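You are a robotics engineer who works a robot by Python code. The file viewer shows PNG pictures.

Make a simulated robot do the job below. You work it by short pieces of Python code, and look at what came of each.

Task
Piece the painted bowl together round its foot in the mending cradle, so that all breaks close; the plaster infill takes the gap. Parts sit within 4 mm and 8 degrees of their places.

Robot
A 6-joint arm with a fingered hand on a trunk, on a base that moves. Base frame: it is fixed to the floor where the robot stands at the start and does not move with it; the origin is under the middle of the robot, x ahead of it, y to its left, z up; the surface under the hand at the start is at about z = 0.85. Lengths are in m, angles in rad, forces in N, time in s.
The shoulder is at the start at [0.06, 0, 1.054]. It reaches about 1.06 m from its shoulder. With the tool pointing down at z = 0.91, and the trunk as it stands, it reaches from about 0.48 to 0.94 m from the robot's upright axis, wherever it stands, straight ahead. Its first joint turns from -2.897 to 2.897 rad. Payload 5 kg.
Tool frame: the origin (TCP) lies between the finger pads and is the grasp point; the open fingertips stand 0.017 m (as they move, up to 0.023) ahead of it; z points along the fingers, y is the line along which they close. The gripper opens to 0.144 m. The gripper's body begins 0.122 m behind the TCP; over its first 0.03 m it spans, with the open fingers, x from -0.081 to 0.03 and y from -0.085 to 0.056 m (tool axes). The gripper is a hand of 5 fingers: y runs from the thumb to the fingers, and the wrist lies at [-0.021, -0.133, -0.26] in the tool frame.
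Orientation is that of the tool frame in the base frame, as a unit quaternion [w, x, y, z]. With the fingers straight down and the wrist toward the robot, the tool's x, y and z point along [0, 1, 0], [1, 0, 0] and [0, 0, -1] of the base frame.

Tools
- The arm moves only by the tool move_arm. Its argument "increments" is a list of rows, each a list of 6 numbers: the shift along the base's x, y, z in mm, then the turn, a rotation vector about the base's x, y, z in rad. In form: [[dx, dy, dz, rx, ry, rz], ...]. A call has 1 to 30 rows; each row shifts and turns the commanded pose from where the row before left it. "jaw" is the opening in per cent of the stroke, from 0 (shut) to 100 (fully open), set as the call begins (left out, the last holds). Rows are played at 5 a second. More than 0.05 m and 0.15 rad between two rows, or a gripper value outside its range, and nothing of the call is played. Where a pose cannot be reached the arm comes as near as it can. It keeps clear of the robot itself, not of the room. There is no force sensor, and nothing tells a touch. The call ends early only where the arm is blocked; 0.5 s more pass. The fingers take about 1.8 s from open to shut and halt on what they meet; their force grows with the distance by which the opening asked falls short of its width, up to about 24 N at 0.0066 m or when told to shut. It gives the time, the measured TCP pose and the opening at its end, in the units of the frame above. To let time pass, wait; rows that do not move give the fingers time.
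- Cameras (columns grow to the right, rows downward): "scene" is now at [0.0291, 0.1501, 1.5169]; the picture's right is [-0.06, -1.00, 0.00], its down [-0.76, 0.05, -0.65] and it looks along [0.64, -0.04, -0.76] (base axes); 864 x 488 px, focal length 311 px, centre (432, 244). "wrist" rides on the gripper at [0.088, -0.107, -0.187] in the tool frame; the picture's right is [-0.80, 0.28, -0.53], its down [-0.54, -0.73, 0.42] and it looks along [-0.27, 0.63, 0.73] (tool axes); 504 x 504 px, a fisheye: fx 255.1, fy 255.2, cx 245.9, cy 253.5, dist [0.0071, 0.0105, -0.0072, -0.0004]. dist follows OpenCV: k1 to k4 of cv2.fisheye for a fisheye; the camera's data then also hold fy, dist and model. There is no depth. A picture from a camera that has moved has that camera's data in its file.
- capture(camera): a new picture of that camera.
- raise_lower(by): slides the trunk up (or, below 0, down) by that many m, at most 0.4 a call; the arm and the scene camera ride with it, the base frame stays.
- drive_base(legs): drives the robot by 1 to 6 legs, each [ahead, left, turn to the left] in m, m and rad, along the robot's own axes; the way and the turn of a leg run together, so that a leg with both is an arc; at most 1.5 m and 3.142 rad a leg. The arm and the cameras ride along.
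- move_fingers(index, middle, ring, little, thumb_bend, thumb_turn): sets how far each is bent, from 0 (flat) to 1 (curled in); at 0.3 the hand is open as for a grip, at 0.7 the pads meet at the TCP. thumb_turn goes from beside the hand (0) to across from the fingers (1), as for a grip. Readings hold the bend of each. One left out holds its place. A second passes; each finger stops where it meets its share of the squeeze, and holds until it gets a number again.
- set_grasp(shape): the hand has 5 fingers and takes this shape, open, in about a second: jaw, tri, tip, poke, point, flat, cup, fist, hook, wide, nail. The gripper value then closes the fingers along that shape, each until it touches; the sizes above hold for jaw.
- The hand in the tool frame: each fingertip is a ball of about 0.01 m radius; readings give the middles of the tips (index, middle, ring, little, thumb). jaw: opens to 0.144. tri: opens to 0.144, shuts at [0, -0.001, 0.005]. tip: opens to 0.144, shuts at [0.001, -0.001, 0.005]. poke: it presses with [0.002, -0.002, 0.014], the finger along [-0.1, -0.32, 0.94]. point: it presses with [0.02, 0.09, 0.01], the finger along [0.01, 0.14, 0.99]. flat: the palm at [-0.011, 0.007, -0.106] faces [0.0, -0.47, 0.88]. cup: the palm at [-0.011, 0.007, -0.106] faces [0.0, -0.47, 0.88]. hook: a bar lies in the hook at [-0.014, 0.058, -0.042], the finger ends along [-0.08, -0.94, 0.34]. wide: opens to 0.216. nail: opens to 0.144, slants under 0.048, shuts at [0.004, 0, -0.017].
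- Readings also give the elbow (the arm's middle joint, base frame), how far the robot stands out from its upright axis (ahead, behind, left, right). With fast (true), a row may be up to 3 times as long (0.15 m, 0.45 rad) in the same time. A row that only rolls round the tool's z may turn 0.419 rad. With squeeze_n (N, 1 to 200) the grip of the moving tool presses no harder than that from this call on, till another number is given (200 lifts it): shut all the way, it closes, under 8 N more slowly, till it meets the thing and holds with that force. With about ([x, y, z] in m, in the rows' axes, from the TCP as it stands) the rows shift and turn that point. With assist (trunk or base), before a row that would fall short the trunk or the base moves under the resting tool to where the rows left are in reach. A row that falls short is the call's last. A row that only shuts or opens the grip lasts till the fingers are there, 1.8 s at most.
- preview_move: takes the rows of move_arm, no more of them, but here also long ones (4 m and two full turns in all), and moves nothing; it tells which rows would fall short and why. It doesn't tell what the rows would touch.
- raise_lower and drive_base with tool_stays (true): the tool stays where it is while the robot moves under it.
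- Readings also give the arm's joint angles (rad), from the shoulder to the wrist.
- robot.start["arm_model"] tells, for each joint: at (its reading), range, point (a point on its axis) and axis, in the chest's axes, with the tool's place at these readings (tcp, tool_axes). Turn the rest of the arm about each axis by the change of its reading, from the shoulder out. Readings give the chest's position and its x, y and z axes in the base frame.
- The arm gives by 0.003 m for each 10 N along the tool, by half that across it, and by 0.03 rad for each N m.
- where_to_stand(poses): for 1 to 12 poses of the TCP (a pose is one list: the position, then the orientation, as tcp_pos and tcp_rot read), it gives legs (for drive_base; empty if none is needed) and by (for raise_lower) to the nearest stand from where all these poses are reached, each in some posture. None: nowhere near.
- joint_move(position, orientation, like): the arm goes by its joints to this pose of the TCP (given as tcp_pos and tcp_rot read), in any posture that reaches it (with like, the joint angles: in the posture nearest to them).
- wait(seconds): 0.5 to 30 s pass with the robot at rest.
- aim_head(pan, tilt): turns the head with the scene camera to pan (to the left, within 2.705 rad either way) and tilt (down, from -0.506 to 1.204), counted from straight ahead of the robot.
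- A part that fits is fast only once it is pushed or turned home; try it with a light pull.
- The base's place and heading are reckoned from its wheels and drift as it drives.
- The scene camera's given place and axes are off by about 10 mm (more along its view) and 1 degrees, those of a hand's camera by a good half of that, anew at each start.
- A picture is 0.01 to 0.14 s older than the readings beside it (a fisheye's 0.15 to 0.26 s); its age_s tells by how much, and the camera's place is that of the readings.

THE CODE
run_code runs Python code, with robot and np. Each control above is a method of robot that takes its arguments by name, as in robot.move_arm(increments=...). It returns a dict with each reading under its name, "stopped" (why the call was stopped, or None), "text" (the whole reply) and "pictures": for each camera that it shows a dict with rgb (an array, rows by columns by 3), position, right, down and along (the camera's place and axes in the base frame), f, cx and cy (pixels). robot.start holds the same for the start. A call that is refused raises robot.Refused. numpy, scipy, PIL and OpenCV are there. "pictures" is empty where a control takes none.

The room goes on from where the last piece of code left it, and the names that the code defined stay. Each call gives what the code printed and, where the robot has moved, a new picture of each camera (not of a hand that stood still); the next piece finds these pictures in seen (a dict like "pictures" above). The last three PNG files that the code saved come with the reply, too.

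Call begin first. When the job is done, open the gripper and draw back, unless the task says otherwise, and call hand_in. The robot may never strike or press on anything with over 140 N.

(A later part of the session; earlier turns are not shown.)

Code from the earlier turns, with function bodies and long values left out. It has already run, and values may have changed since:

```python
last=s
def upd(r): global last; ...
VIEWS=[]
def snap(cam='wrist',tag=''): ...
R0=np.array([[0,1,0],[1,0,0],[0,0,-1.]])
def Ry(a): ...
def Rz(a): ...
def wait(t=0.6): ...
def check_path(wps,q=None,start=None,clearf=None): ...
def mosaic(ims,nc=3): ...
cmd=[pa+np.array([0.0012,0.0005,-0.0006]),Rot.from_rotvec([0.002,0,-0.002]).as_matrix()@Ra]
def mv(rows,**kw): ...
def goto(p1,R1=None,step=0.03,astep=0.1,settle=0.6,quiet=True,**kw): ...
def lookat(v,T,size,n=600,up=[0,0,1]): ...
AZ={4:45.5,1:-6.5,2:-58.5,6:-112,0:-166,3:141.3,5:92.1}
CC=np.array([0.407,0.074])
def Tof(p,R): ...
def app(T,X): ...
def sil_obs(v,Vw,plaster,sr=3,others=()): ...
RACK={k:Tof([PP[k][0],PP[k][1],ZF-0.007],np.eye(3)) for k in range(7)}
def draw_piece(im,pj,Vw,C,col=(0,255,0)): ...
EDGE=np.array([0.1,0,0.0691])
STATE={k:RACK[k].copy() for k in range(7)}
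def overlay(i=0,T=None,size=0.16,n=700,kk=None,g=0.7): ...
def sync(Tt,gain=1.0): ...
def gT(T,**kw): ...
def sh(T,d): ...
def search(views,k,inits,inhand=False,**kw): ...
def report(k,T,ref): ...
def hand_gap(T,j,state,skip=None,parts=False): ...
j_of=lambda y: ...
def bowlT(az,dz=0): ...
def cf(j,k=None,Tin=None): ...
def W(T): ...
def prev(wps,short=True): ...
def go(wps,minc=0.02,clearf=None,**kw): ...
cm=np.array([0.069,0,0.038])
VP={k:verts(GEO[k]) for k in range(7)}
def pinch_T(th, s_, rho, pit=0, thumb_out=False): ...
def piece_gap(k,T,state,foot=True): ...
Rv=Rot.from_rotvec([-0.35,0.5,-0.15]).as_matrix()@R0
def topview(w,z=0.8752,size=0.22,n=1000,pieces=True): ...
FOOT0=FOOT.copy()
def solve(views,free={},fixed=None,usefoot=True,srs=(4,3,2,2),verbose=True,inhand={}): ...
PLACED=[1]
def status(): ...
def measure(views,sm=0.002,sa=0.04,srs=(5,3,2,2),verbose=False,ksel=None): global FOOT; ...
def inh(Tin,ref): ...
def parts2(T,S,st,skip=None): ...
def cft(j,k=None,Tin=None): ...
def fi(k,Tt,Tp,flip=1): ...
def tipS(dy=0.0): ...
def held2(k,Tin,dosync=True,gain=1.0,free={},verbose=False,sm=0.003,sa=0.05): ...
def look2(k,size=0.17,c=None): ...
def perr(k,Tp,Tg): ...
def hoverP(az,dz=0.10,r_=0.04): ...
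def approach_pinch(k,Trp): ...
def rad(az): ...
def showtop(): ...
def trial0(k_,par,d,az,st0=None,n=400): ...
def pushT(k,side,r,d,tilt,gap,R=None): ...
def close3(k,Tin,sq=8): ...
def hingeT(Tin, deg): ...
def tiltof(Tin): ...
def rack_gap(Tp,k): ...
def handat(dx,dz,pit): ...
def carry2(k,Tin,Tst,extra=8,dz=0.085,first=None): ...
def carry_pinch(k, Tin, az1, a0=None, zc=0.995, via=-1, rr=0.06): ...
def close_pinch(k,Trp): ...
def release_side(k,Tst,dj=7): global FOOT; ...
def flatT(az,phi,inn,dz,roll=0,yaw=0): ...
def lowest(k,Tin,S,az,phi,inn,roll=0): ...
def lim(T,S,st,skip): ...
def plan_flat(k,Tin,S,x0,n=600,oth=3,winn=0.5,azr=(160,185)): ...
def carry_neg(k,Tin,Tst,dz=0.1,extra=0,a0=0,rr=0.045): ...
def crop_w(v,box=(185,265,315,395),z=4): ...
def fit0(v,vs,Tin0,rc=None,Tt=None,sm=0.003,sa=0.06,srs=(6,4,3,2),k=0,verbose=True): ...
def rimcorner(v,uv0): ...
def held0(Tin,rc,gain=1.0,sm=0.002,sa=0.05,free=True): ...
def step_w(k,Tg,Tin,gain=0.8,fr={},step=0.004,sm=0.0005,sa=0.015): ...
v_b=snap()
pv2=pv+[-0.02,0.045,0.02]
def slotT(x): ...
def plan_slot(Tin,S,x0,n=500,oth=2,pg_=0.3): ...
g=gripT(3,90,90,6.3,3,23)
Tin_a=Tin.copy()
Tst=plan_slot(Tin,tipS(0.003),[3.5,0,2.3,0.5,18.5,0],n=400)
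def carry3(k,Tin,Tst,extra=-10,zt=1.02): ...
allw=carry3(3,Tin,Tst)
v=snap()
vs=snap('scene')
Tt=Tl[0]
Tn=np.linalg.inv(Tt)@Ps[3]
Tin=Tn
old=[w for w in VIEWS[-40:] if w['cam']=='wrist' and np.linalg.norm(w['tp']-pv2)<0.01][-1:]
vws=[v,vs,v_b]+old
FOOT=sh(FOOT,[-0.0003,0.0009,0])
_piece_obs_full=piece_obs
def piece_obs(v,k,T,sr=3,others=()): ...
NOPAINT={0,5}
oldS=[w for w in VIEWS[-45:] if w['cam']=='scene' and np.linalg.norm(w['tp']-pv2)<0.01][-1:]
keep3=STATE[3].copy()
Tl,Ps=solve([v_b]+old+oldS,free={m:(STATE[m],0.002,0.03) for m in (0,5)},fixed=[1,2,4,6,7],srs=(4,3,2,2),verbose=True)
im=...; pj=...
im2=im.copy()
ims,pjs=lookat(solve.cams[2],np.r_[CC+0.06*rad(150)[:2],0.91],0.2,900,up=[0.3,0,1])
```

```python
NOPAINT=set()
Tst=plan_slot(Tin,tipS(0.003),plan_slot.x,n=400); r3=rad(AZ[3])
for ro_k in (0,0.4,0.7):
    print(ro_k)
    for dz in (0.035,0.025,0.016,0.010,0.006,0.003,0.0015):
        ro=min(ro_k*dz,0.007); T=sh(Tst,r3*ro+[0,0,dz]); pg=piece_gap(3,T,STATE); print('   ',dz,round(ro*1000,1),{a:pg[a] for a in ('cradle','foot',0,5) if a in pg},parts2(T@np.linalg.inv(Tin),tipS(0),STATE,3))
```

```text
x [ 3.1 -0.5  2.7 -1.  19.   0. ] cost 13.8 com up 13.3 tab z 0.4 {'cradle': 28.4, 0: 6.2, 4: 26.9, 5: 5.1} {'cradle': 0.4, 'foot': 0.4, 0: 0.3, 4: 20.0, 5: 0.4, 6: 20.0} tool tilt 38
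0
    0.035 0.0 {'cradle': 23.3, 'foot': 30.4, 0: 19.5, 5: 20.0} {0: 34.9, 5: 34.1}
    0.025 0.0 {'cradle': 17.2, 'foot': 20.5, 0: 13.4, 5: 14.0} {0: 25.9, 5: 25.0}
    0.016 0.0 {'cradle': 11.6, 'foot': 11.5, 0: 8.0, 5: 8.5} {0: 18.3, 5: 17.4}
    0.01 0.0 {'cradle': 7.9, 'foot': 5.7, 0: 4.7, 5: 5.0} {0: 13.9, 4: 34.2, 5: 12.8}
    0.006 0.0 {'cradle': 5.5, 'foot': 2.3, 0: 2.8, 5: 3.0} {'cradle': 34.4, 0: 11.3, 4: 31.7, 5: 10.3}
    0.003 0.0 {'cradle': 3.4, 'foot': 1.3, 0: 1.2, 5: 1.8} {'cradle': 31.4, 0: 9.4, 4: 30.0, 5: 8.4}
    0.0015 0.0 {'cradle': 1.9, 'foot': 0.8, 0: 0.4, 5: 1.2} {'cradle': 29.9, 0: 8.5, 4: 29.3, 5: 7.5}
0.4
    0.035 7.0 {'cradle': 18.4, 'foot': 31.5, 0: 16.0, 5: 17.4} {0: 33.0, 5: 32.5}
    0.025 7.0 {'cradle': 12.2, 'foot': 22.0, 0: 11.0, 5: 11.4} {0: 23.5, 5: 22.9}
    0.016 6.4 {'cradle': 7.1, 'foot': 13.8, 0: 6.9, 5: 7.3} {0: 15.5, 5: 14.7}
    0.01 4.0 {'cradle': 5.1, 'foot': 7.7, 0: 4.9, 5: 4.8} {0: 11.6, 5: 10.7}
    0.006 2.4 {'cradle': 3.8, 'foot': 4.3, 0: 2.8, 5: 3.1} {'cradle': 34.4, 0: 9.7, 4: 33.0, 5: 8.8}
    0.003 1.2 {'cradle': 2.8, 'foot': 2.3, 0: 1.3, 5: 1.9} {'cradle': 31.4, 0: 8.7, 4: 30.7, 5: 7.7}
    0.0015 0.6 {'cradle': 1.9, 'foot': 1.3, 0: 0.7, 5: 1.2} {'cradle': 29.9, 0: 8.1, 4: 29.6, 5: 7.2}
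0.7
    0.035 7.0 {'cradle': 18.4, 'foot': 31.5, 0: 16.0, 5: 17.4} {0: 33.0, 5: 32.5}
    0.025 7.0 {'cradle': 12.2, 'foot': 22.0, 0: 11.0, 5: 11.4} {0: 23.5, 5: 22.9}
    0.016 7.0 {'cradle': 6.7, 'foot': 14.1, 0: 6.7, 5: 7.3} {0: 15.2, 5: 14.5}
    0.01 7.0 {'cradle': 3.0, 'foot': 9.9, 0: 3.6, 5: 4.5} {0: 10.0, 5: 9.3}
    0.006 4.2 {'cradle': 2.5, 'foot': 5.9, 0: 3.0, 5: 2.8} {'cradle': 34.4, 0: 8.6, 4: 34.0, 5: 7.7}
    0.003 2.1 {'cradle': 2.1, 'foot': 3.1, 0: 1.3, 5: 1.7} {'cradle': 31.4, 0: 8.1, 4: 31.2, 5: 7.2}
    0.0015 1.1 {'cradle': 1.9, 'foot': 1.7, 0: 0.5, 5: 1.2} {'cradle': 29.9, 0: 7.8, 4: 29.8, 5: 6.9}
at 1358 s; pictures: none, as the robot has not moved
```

```python
def step3(Tg,Tin,gain=0.85,step=0.004):
    gT(Tg@np.linalg.inv(Tin),step=step,astep=0.04); v=snap(); vs=snap('scene'); STATE[3]=Tof(*cmd)@Tin
    Tl,Ps=solve([v],inhand={3:(Tin,0.0008,0.02)},fixed=[1,2,4,5,6,7],srs=(4,3,2),verbose=False)
    Tl,Ps=solve([v,vs],free={3:(Tl[0]@Ps[3],0.002,0.02),5:(STATE[5],0.0006,0.008),0:(STATE[0],0.0006,0.008),7:(FOOT,0.0006,0.015)},srs=(3,2,2),verbose=False)
    Tt=Tl[0]; Tn=np.linalg.inv(Tt)@Ps[3]; sync(Tt,gain); STATE[3]=Ps[3]; perr(3,Ps[3],Tg); inh(Tn,Tin); held2.Ps=Ps
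    print('     foot',((Ps[7][:2,3]-FOOT0[:2,3])*1000).round(1),[(m,((app(Ps[m],cm)-app(STATE[m],cm))*1000).round(1).tolist()) for m in (0,5)],parts2(Tt,tipS(0),STATE,3)); return Tt,Tn
for dz in (0.03,0.018,0.011):
    Tt,Tin=step3(sh(Tst,r3*min(0.4*dz,0.006)+[0,0,dz]),Tin,step=0.006)
look2(3,0.16)
```

```text
sync [ 0.1  0.3 -0.3] [ 3. -1.  3.]
   piece err: centre [ 0.2  0.7 -0.6] tab [ 0.1  1.5 -0.9] deg [0.8 0.2 0.3] {'cradle': 15.3, 'foot': 25.5, 0: 13.9, 4: 20.0, 5: 13.0, 6: 20.0}
  in-hand change: centre [ 0.1 -0.3 -0.3] deg [-0.2 -0.6  0.2] [[-0.0002, 0.0426, 0.0059], [-0.012, -0.0033, -0.0829], [0.0003, -0.0471, 0.0045]]
     foot [-0.9  0.3] [(0, [0.0, 0.0, -0.6]), (5, [0.0, 0.2, -0.2])] {0: 28.1, 5: 27.6}
sync [ 0.3 -0.1  0.2] [-1.  2. -3.]
   piece err: centre [ 0.1 -0.1  0.3] tab [-0.1 -0.2  0.2] deg [ 0.   0.2 -0.3] {'cradle': 8.7, 'foot': 15.6, 0: 8.0, 4: 20.0, 5: 8.4, 6: 20.0}
  in-hand change: centre [0.1 0.1 0. ] deg [-0.  -0.1 -0.1] [[-0.0002, 0.0426, 0.0059], [-0.012, -0.0033, -0.0829], [0.0003, -0.0471, 0.0045]]
     foot [-0.9  0.3] [(0, [-0.0, 0.1, -0.7]), (5, [-0.1, 0.2, -0.2])] {0: 18.0, 5: 16.9}
sync [-0.4 -0.  -0.1] [-1. -3.  3.]
   piece err: centre [-0.2  0.1 -0.2] tab [-0.   0.5 -0.2] deg [ 0.3 -0.1  0.3] {'cradle': 5.2, 'foot': 8.5, 0: 5.4, 4: 20.0, 5: 5.0, 6: 20.0}
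  in-hand change: centre [ 0.  -0.2 -0.2] deg [-0.2 -0.2  0.2] [[-0.0002, 0.0426, 0.0059], [-0.012, -0.0033, -0.0829], [0.0003, -0.0471, 0.0045]]
     foot [-0.7  0.3] [(0, [-0.1, 0.0, -0.6]), (5, [-0.1, 0.2, -0.1])] {0: 12.1, 5: 11.1}
at 1362 s; pictures: scene, wrist, m1.png
```

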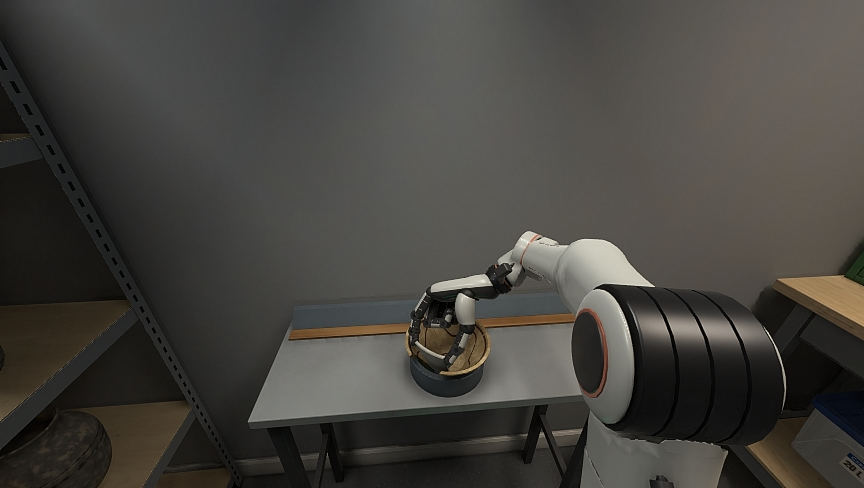

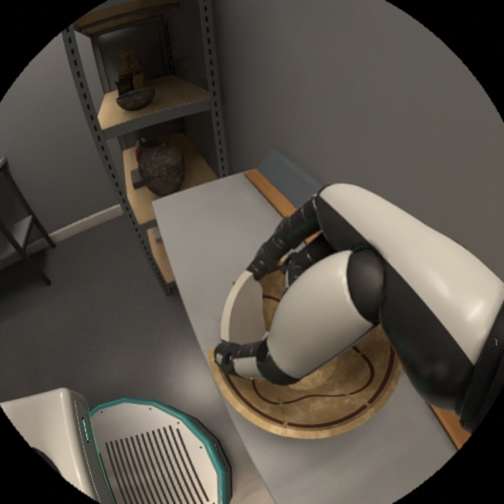

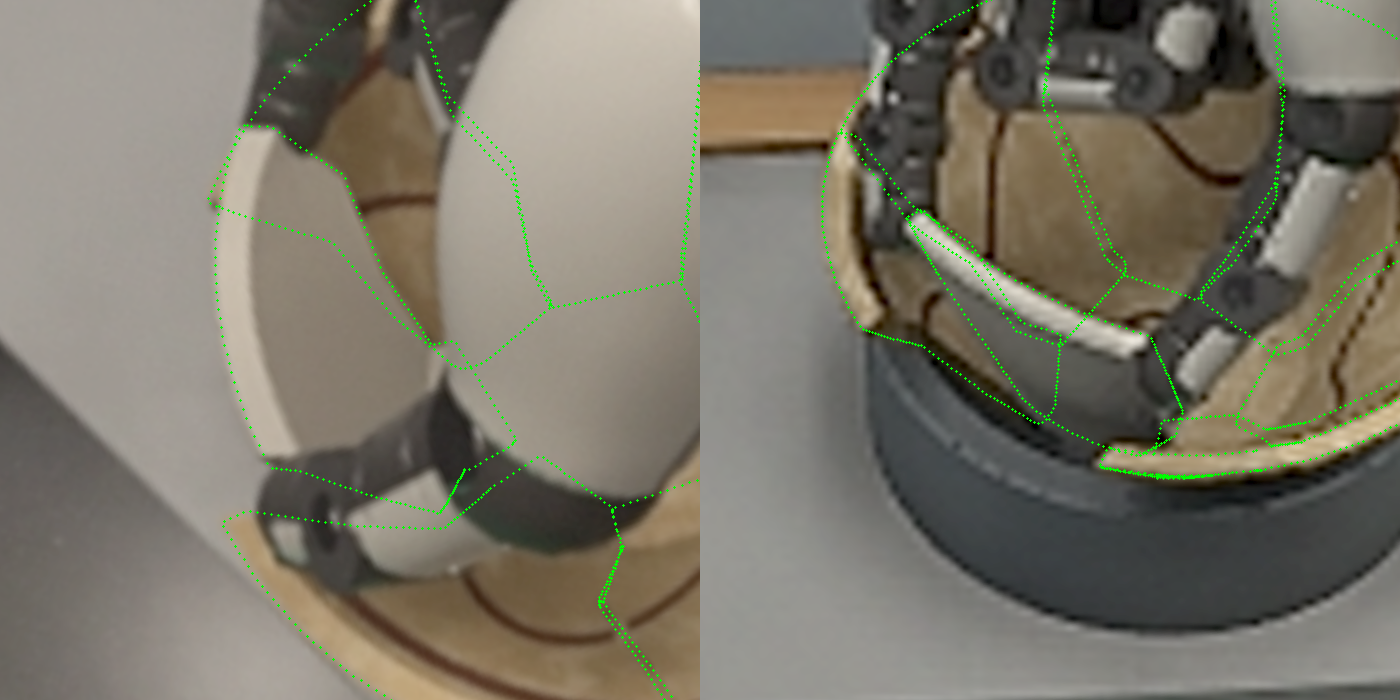

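```python
for dz in (0.006,0.003,0.0008):
    Tt,Tin=step3(sh(Tst,r3*min(0.4*dz,0.006)+[0,0,dz]),Tin,step=0.003); print('     minz %.1f'%((app(Tt@Tin,VP[3])[:,2].min()-0.8702)*1000))
look2(3,0.16)
```

```text
sync [0.5 0.6 0.4] [-2. -1.  0.]
   piece err: centre [0.5 0.5 0.5] tab [0.6 0.3 0.6] deg [-0.1 -0.1 -0. ] {'cradle': 4.5, 'foot': 4.1, 0: 3.6, 4: 20.0, 5: 2.7, 6: 20.0}
  in-hand change: centre [0.  0.1 0.1] deg [-0.  -0.  -0.1] [[-0.0002, 0.0426, 0.0059], [-0.012, -0.0033, -0.0829], [0.0003, -0.0471, 0.0045]]
     foot [-0.8  0.3] [(0, [0.0, 0.0, -0.6]), (5, [-0.1, 0.2, -0.1])] {'cradle': 34.6, 0: 10.5, 4: 32.7, 5: 8.8}
     minz 7.0
sync [ 0.2 -0.7  1.4] [-2.  0. -0.]
   piece err: centre [ 0.1 -0.8  1.3] tab [ 0.2 -0.9  1.4] deg [-0.1 -0.1 -0.2] {'cradle': 3.8, 'foot': 2.3, 0: 1.6, 4: 20.0, 5: 2.8, 6: 20.0}
  in-hand change: centre [-0.1  0.1 -0.1] deg [-0.1  0.1 -0.1] [[-0.0002, 0.0426, 0.0059], [-0.012, -0.0033, -0.0829], [0.0003, -0.0471, 0.0045]]
     foot [-0.7  0.3] [(0, [-0.1, -0.0, -0.6]), (5, [-0.1, 0.2, -0.1])] {'cradle': 32.4, 0: 9.8, 4: 31.3, 5: 9.0}
     minz 4.7
sync [ 0.7  0.  -0.2] [-0. -1. -3.]
   piece err: centre [0.5 0.6 0.1] tab [ 0.2  0.6 -0. ] deg [ 0.1  0.4 -0.3] {'cradle': 1.2, 'foot': 1.0, 0: 0.9, 4: 20.0, 5: 0.4, 6: 20.0}
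  in-hand change: centre [ 0.6 -0.4  0.2] deg [ 0.1 -0.4 -0.2] [[-0.0001, 0.0436, 0.0055], [-0.012, -0.0033, -0.0829], [0.0014, -0.047, 0.0033]]
     foot [-0.6  0.2] [(0, [-0.0, 0.1, -1.0]), (5, [-0.0, 0.2, -0.2])] {'cradle': 29.1, 0: 9.4, 4: 27.5, 5: 6.6}
     minz 1.1
at 1366 s; pictures: scene, wrist, m1.png
```

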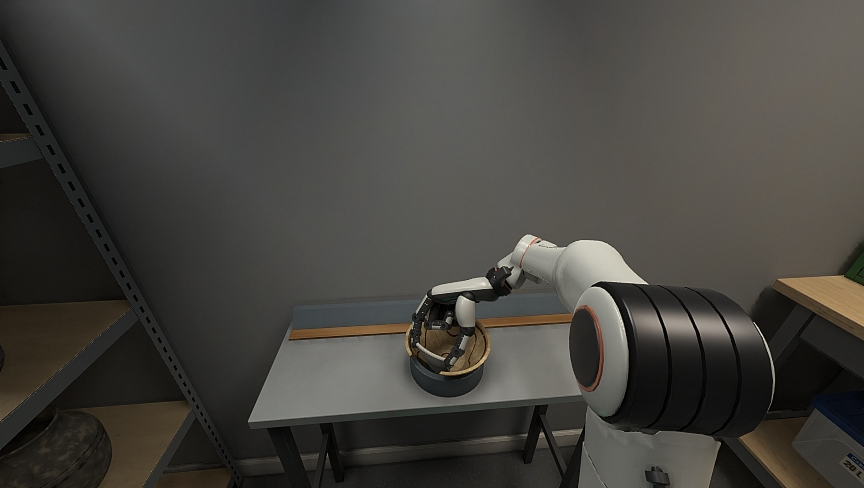

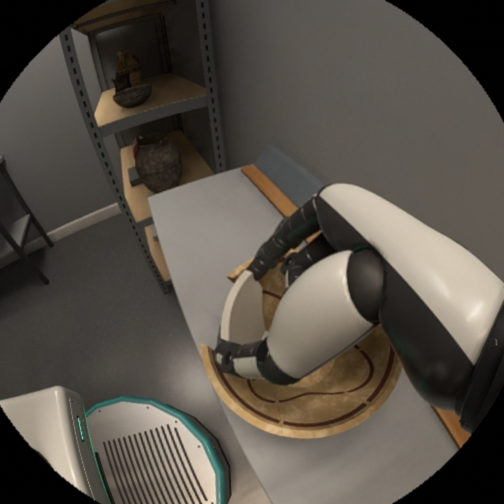

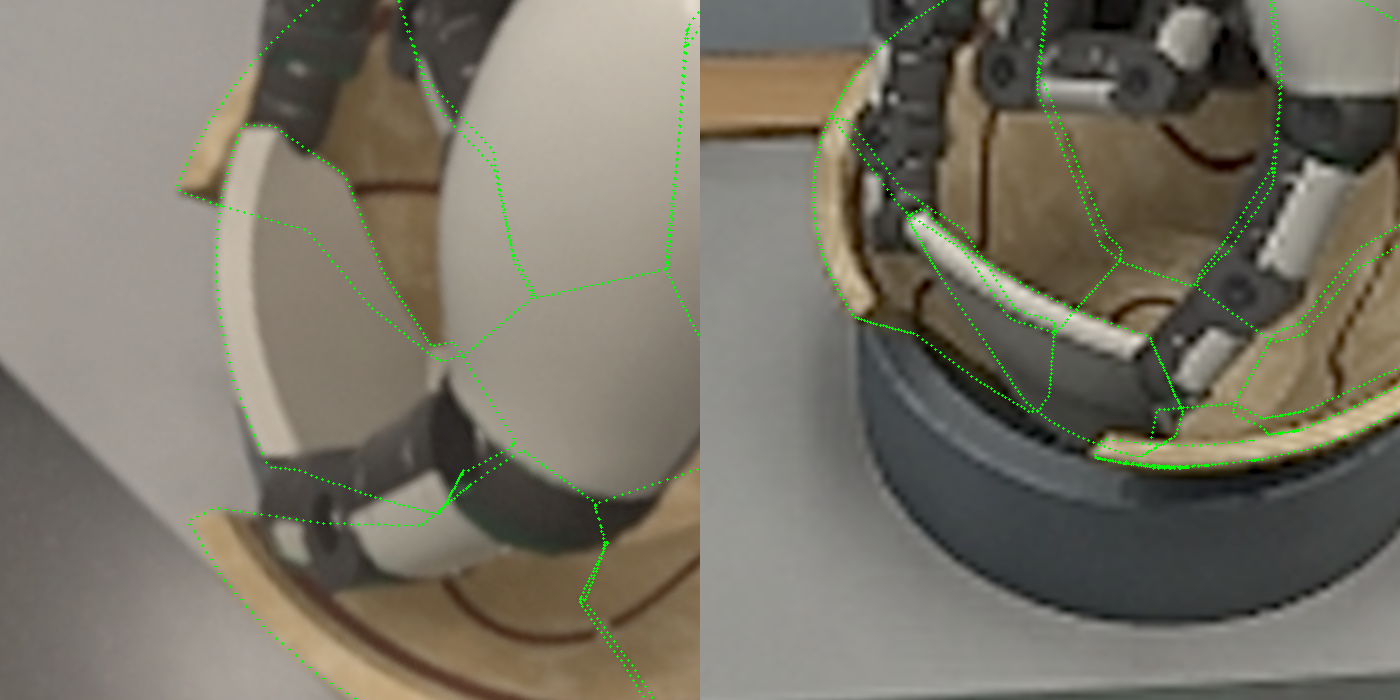

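```python
Tst2=plan_slot(Tin,tipS(0.003),plan_slot.x,n=700,oth=1.2,pg_=0.0)
for tl in (18,17,16,15):
    x=plan_slot.x.copy(); x[4]=tl; T=slotT(x); print(tl,piece_gap(3,T,STATE),parts2(T@np.linalg.inv(Tin),tipS(0.003),STATE,3))
# rolling back along the nominal path
for tl,ro,dz in ((16,3.1,2.2),(13,3,1.9),(10,2.4,1.5),(7,1.7,1.0),(4,1,0.6),(0,0,0)):
    print(tl,piece_gap(3,slotT([ro,-0.3,dz,0,tl,0]),STATE))
```

```text
x [ 2.8 -0.2  1.8  0.4 17.1  0.1] cost 11.7 com up 11.6 tab z 0.0 {'cradle': 25.1, 0: 6.1, 4: 25.4, 5: 1.2} {'cradle': 0.0, 'foot': -0.0, 0: 0.2, 4: 20.0, 5: 0.2, 6: 20.0} tool tilt 35
18 {'cradle': -0.1, 'foot': -0.0, 0: -0.1, 4: 20.0, 5: 0.4, 6: 20.0} {'cradle': 25.6, 0: 7.1, 4: 24.7, 5: 2.1}
17 {'cradle': 0.0, 'foot': 0.0, 0: -0.3, 4: 20.0, 5: 0.1, 6: 20.0} {'cradle': 25.1, 0: 5.9, 4: 25.5, 5: 1.0}
16 {'cradle': 0.1, 'foot': 0.1, 0: -0.4, 4: 20.0, 5: 0.2, 6: 20.0} {'cradle': 24.5, 0: 4.7, 4: 26.3, 5: -0.0}
15 {'cradle': 0.2, 'foot': 0.2, 0: -0.5, 4: 20.0, 5: 0.2, 6: 20.0} {'cradle': 24.0, 0: 3.4, 4: 27.2, 5: -1.1}
16 {'cradle': 0.4, 'foot': 0.5, 0: -0.3, 4: 20.0, 5: 0.3, 6: 20.0}
13 {'cradle': 0.4, 'foot': 0.6, 0: -0.3, 4: 20.0, 5: 0.3, 6: 20.0}
10 {'cradle': 0.4, 'foot': 0.2, 0: -0.5, 4: 20.0, 5: -0.4, 6: 20.0}
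7 {'cradle': 0.2, 'foot': -0.2, 0: -0.4, 4: 20.0, 5: -1.1, 6: 20.0}
4 {'cradle': 0.1, 'foot': -0.7, 0: -0.1, 4: 20.0, 5: -1.1, 6: 20.0}
0 {'cradle': -0.1, 'foot': -1.5, 0: 0.5, 4: 20.0, 5: 0.2, 6: 20.0}
at 1366 s; pictures: none, as the robot has not moved
```

```python
Tt,Tin=step3(sh(Tst2,[0,0,0.0002]),Tin,step=0.002); print('     minz %.1f'%((app(Tt@Tin,VP[3])[:,2].min()-0.8702)*1000))
D=np.linalg.inv(Tst2)@Tt@Tin; e=(app(D,EDGE)-EDGE)*1000; print('rim err',e.round(1))
if abs(e[1])>0.4:
    Tt,Tin=step3(sh(Tst2,[0,0,0.0002]),Tin,step=0.002); D=np.linalg.inv(Tst2)@Tt@Tin; e=(app(D,EDGE)-EDGE)*1000; print('rim err',e.round(1),'     minz %.1f'%((app(Tt@Tin,VP[3])[:,2].min()-0.8702)*1000))
f_=np.array(last['fingertips']); print(float(j_of((f_[0,1]-f_[4,1])/2-0.0007)),g['jc'])
```

```text
sync [-0.5  1.1 -0.3] [ 3.  5. -4.]
   piece err: centre [-0.   1.1 -0.1] tab [0.6 0.9 0.2] deg [-0.4 -0.6  0.4] {'cradle': 0.5, 'foot': -0.1, 0: 0.6, 4: 20.0, 5: -0.7, 6: 20.0}
  in-hand change: centre [-0.5 -0.3  0.3] deg [0.2 1.  0.6] [[-0.0001, 0.0436, 0.0055], [-0.012, -0.0033, -0.0829], [0.0014, -0.047, 0.0033]]
     foot [-0.6  0.2] [(0, [-0.0, -0.3, -1.0]), (5, [0.3, 0.3, 0.1])] {'cradle': 25.2, 0: 6.8, 4: 27.1, 5: 1.8}
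     minz 0.4
rim err [ 1.1 -0.7 -0.5]
sync [-0.4  0.9 -0.1] [ 3. -2. -1.]
   piece err: centre [-0.1  0.9  0.1] tab [0.4 0.6 0.4] deg [-0.3 -0.6 -0.2] {'cradle': 0.7, 'foot': 0.1, 0: 0.4, 4: 20.0, 5: -0.3, 6: 20.0}
  in-hand change: centre [-0.2 -0.1  0.3] deg [ 0.   0.7 -0.2] [[-0.0001, 0.0436, 0.0055], [-0.012, -0.0033, -0.0829], [0.0006, -0.0453, 0.0041]]
     foot [-0.6  0.2] [(0, [0.0, -0.4, -0.9]), (5, [0.3, 0.4, 0.2])] {'cradle': 25.4, 0: 6.5, 4: 27.0, 5: 2.4}
rim err [ 1.1 -0.6 -0.3]      minz 0.6
46.85779816513762 49.168762875545156
at 1369 s; pictures: scene, wrist
```

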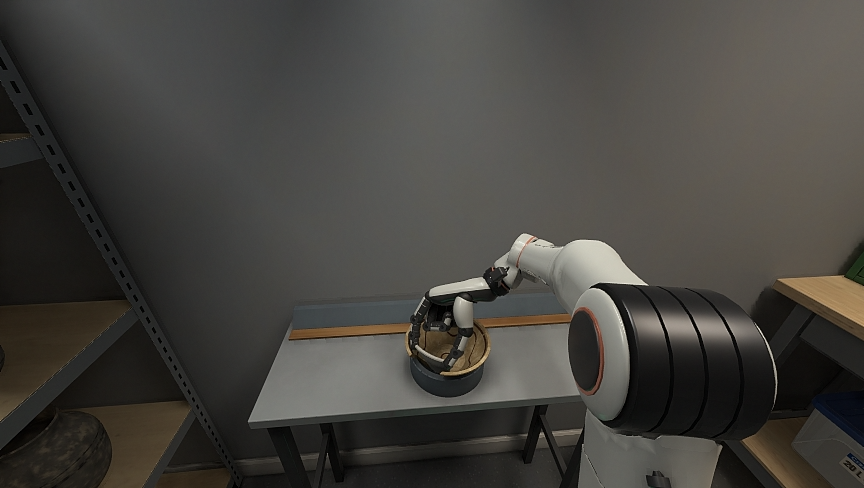

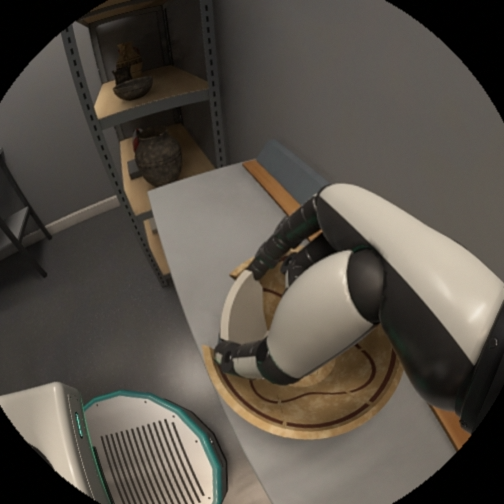

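```python
mv([[0]*6]*3,jaw=52.5); wait(1.2); print(np.array(last['fingertips']).round(4)[[0,4]])
v=snap(); vs=snap('scene')
Pn=search([v,vs],3,[bowlT(AZ[3]),slotT([2,0,2,0,4,0]),slotT([3,0,3,0,9,0]),Tst2])
Tl,Ps=solve([v,vs],free={3:(Pn,0.002,0.03),5:(STATE[5],0.001,0.015),0:(STATE[0],0.001,0.015),7:(FOOT,0.001,0.02)},verbose=True); sync(Tl[0]); STATE[3]=Ps[3]; report(3,Ps[3],bowlT(AZ[3])); print(parts2(Tl[0],tipS(0),STATE),piece_gap(3,Ps[3],STATE))
c=app(bowlT(AZ[3]),cm); mosaic([overlay(0,c,0.16),overlay(1,c,0.19),overlay(0,c,0.16,kk=[]),overlay(1,c,0.19,kk=[])],2).save('m1.png')
```

```text
[[ 0.0009  0.0482  0.006 ]
 [ 0.0007 -0.0502  0.0045]]
score 138
obs [(0, 2, 60, 0.8), (0, 6, 128, 0.6), (0, 3, 67, 0.3), (0, 5, 40, 0.4), (0, 0, 76, 0.4), (1, 1, 7, 0.8), (1, 2, 17, 0.3), (1, 4, 16, 0.2), (1, 6, 61, 0.4), (1, 3, 72, 0.3), (1, 5, 29, 0.4), (1, 0, 10, 2.0), (1, 7, 19, 0.2), (1, -1, 30, 0.1)]
cam corr [[-0.3, 2.6, -0.2, 2.7, 0.2, -6.4], [-0.1, 0.1, 0.2, 0.9, 0.4, -1.1]]
piece 3 shift mm [0.1 0.2 0.3] turn deg [-0.   0.  -0.1] sd [0.2 0.3 0.4 0.6 0.3 0.3]
piece 5 shift mm [ 0.5  0.4 -0.2] turn deg [-0.5  0.3 -0.5] sd [0.2 0.3 0.5 0.6 0.5 0.5]
piece 0 shift mm [ 0.1 -0.4 -0.1] turn deg [-0.5 -0.   0.6] sd [0.2 0.2 0.7 0.5 0.3 0.2]
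piece 7 shift mm [ 0.4 -0.4  0. ] turn deg [ 0.  0. -0.] sd [0.4 0.3 0.1 0.1 0.1 1.1]
sync [-0.3 -1.4 -0.4] [-0. -1. -1.]
k 3 heel shift [-0.1  1.8  0.4] turn deg [0.8 0.9 0.4] rim [0.3274 0.1361 0.9388] minz 0.8704
{'cradle': 25.0, 0: 3.7, 3: 12.2, 4: 24.8, 5: 0.4} {'cradle': -0.4, 'foot': -0.9, 0: -0.7, 4: 20.0, 5: 1.5, 6: 20.0}
at 1371 s; pictures: scene, wrist, m1.png
```

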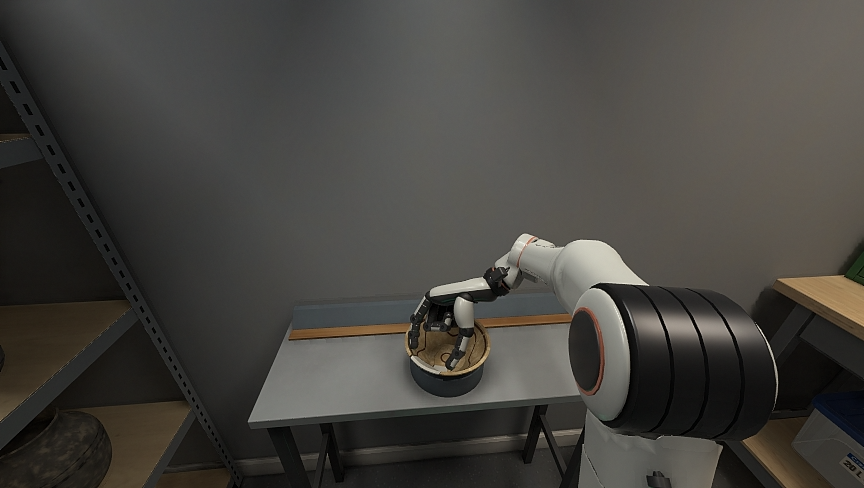

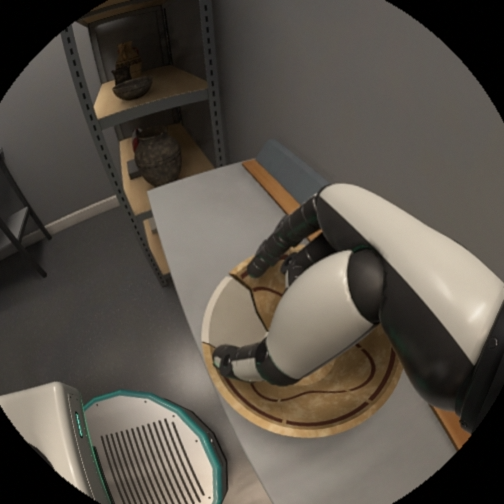

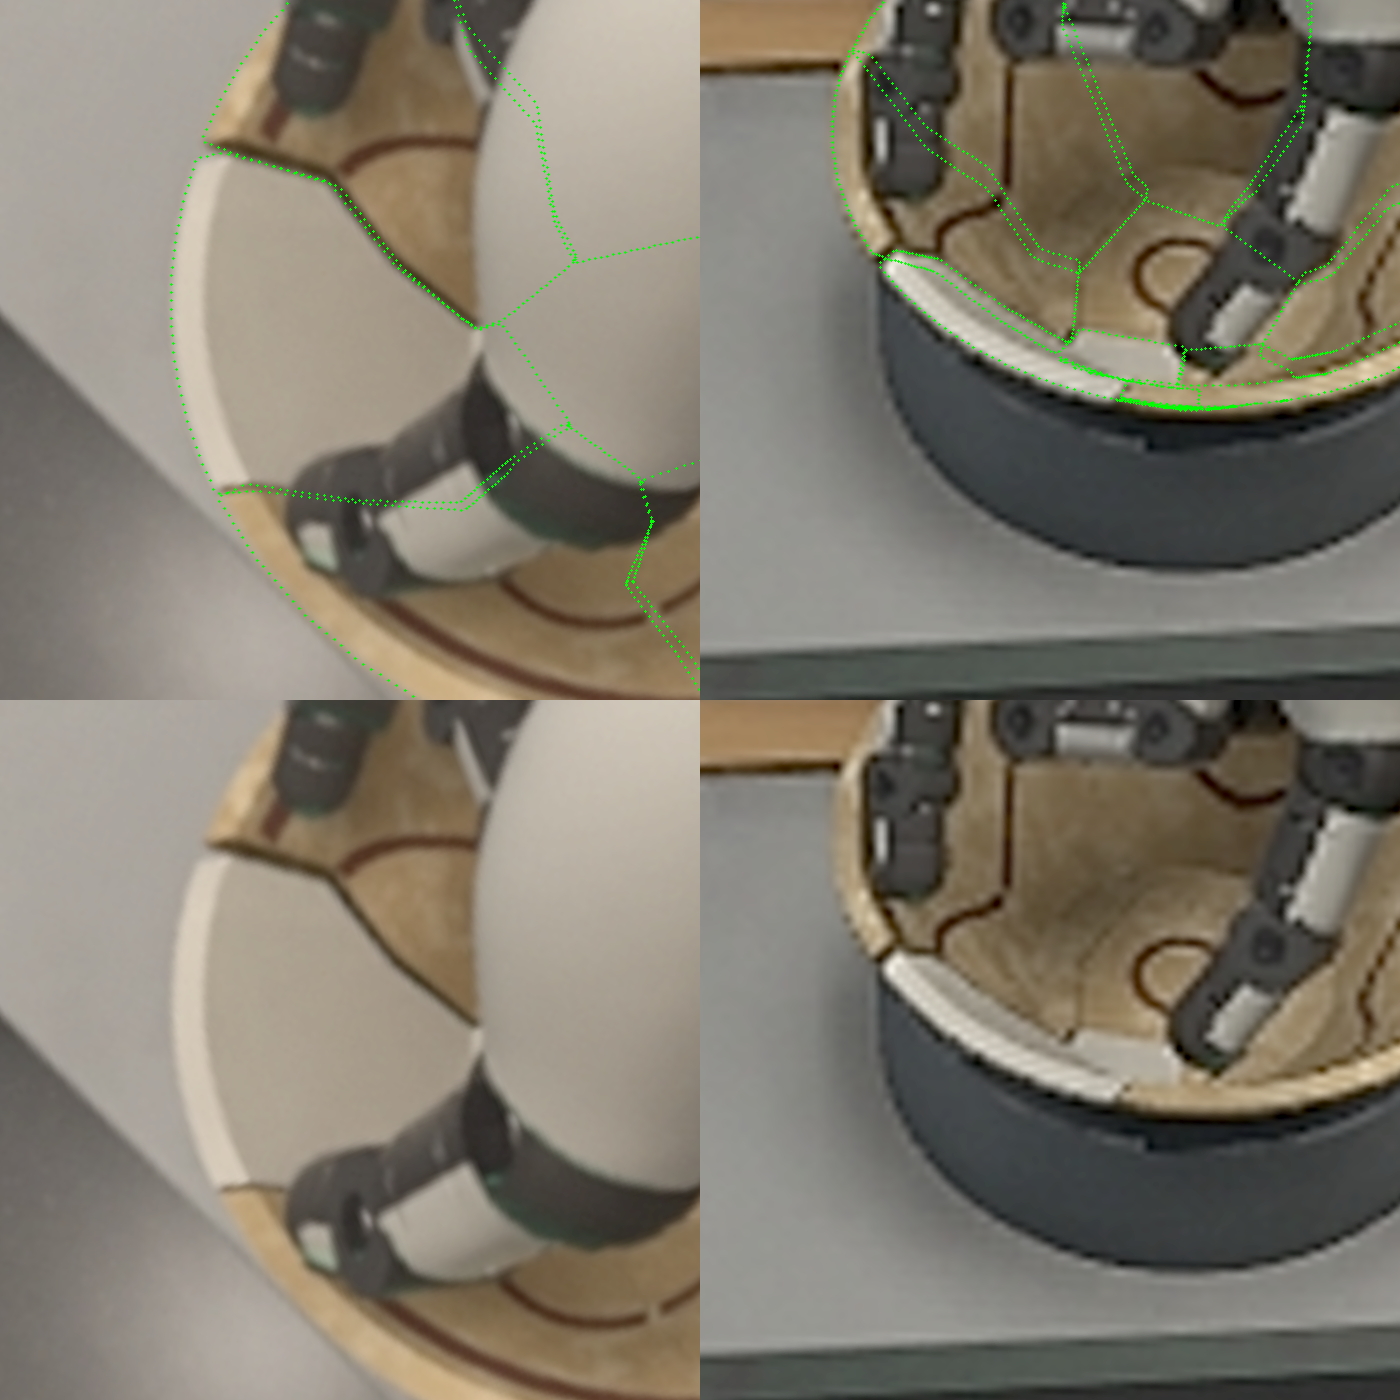

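```python
for m in (0,5): STATE[m]=Ps[m]
FOOT=Ps[7]
if 3 not in PLACED: PLACED.append(3)
dirn=(np.array([0,0,0.6])-cmd[1][:,2]); dirn/=np.linalg.norm(dirn)
print([parts2(sh(Tof(*cmd),dirn*d),tipS(0),STATE) for d in (0.003,0.01,0.03,0.05)])
p1=cmd[0]+dirn*0.05; p2=p1+[0,0,0.04]; t=prev([(p1,cmd[1]),(p2,cmd[1])]); print(t)
goto(p1,step=0.006,settle=0)
if t.startswith('every'): goto(p2,step=0.02)
wps=[(np.array([0.39,0.08,1.05]),Rz(40)@Ry(-5)@R0),(np.array([0.39,0.03,1.05]),Rz(-30)@R0),(pv2+[0,0,0.04],Rv),(pv2,Rv)]
go(wps,minc=0.015,clearf=cft(52))
v=snap(); vs=snap('scene'); Tl=measure([v,vs]); sync(Tl[0]); showtop()
```

```text
[{'cradle': 27.8, 0: 6.5, 3: 14.6, 4: 25.3, 5: 3.5}, {'cradle': 34.3, 0: 12.3, 3: 20.6, 4: 27.5, 5: 9.1}, {0: 30.5, 5: 26.7}, {}]
every row is in reach
foot off mm [-0.4 -0.1] deg 0.5
 k 1 centre [-0.9  0.7  0.2] heel [-0.8  0.3  0.1] rim [-1.1  1.1  0.3] deg [-0.2 -0.2  0.6] max vertex 1.8
 k 4 centre [-0.5  0.2  0.6] heel [-0.1 -0.1  0.4] rim [-0.9  0.5  0.9] deg [-0.5 -0.6  0. ] max vertex 1.5
 k 2 centre [-0.7  0.6  0.1] heel [-0.5  0.1  0. ] rim [-0.8  1.1  0.2] deg [-0.2 -0.3  0.8] max vertex 1.8
 k 6 centre [-0.1  1.4 -0.1] heel [ 0.2  0.8 -0.2] rim [-0.3  2.1  0.2] deg [ 0.  -0.4  1.4] max vertex 2.4
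 k 5 centre [-0.4 -0.4  0.3] heel [-0.5 -0.5  0.3] rim [-0.3 -0.5  0.2] deg [-0.5  0.1 -0.7] max vertex 1.0
 k 0 centre [0.4 2.6 0.2] heel [0.5 1.6 0.1] rim [0.3 3.8 0.2] deg [ 0.  -0.2  2.3] max vertex 4.0
 k 3 centre [0.2 2.  0. ] heel [-0.4  1.9  0.4] rim [ 0.6  2.3 -0.4] deg [0.3 0.9 0.8] max vertex 2.6
sync [ 0.7 -3.   0.5] [-1.  7.  5.]
at 1384 s; pictures: scene, wrist, m1.png
```

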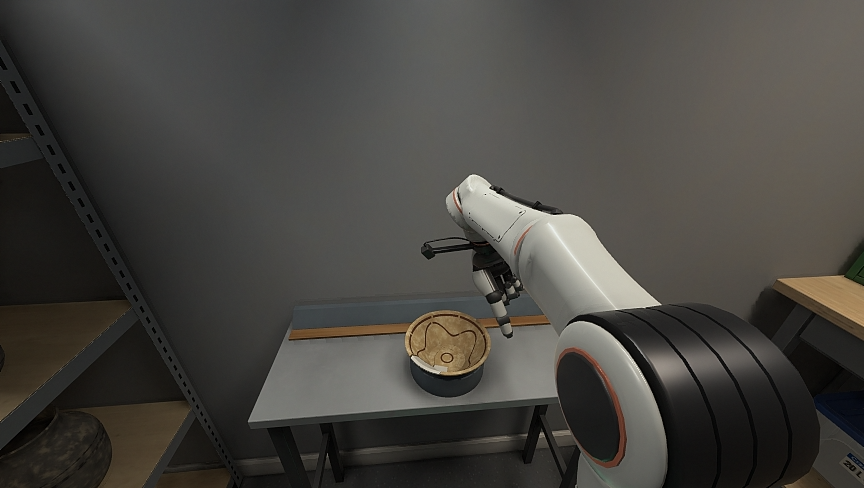

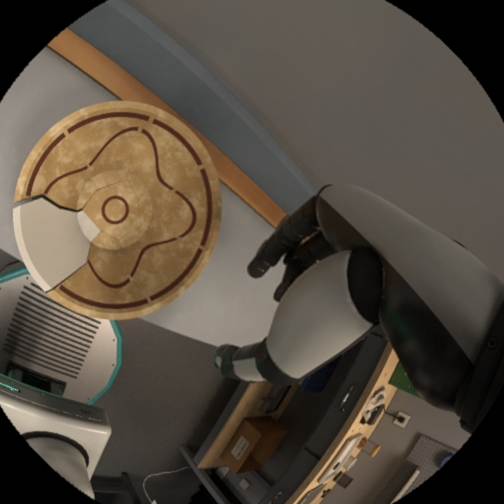

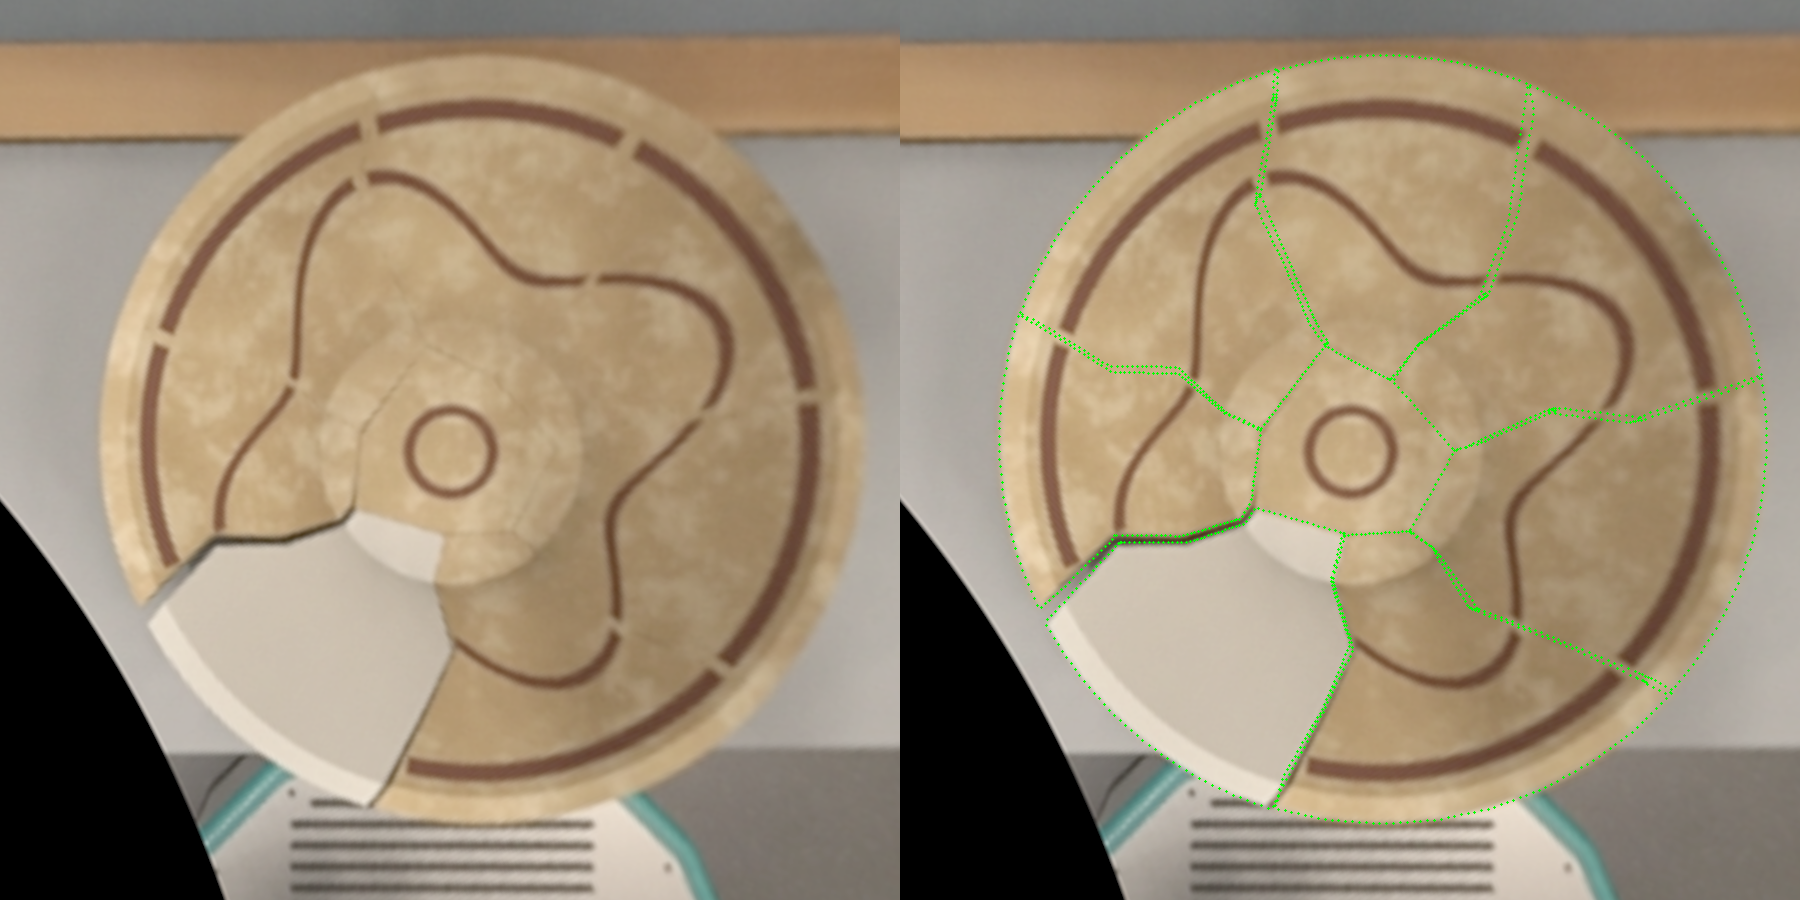

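```python
goto(cmd[0]+[0,0,0.05]); upd(robot.set_grasp(shape='tri')); mv([[0]*6]*2,jaw=14,squeeze_n=200); wait(0.8)
Trp=pinch_T(0,14.5,0,0)@Tof([0,0.0010,0],np.eye(3)); Tg=STATE[3]@Trp; print(hand_gap(Tg,14,STATE,None,True),hand_gap(Tg,4,STATE,3,True))
wps=[(np.array([0.39,0.03,1.05]),Rz(-30)@R0),(np.array([0.39,0.08,1.05]),Rz(25)@R0),(np.array([0.40,0.08,1.04]),Rz(75)@R0),hoverP(100,0.09),hoverP(125,0.07,0.07),W(sh(Tg,-Tg[:3,2]*0.04+[0,0,0.01]))]
print(check_path(wps+[W(Tg)],start=cmd,clearf=cf(14)),prev(wps+[W(Tg)]))
go(wps,minc=0.012,clearf=cf(14))
v=snap(); vs=snap('scene'); Tl,Ps=solve([v,vs],free={3:(STATE[3],0.001,0.02)},verbose=True); sync(Tl[0]); report(3,Ps[3],bowlT(AZ[3]))
c=app(bowlT(AZ[3]),cm); mosaic([overlay(0,c,0.16,n=900),overlay(0,c,0.16,kk=[],n=900)],2).save('m1.png')
```

```text
{'cradle': 7.9, 0: 23.3, 3: 5.8} {'cradle': 4.1, 0: 18.5, 5: 26.9}
{'clear': 0.0058, 'ikerr': 0.0, 'jump': 0.18, 'm5': 0.95, 'q': array([-0.4441, -0.0271,  0.    ,  1.9418, -0.4474,  1.4419, -2.4388])} every row is in reach
obs [(0, 0, 87, 0.5), (0, 1, 124, 0.5), (0, 2, 119, 0.4), (0, 4, 121, 0.4), (0, 5, 81, 0.6), (0, 6, 134, 0.4), (0, 7, 30, 0.2), (0, 3, 48, 0.3), (0, -1, 3, 0.3), (1, 0, 12, 1.5), (1, 1, 28, 0.1), (1, 4, 41, 0.4), (1, 5, 3, 0.1), (1, 6, 22, 0.3), (1, 7, 37, 0.3), (1, 3, 60, 0.3), (1, -1, 12, 0.1)]
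cam corr [[-1.4, 1.1, -1.3, 3.1, -3.9, 2.2], [-0.1, 0.0, 0.0, 0.1, 0.2, 0.0]]
piece 3 shift mm [-0.4  0.2  0.2] turn deg [-0.1 -0.1  0. ] sd [0.5 0.4 0.6 0.6 0.4 0.4]
sync [-2.   3.3 -1.2] [ 1. -5.  1.]
k 3 heel shift [-0.1  2.   0.7] turn deg [0.3 1.  0.8] rim [0.3265 0.1353 0.939 ] minz 0.8709
at 1401 s; pictures: scene, wrist, m1.png
```

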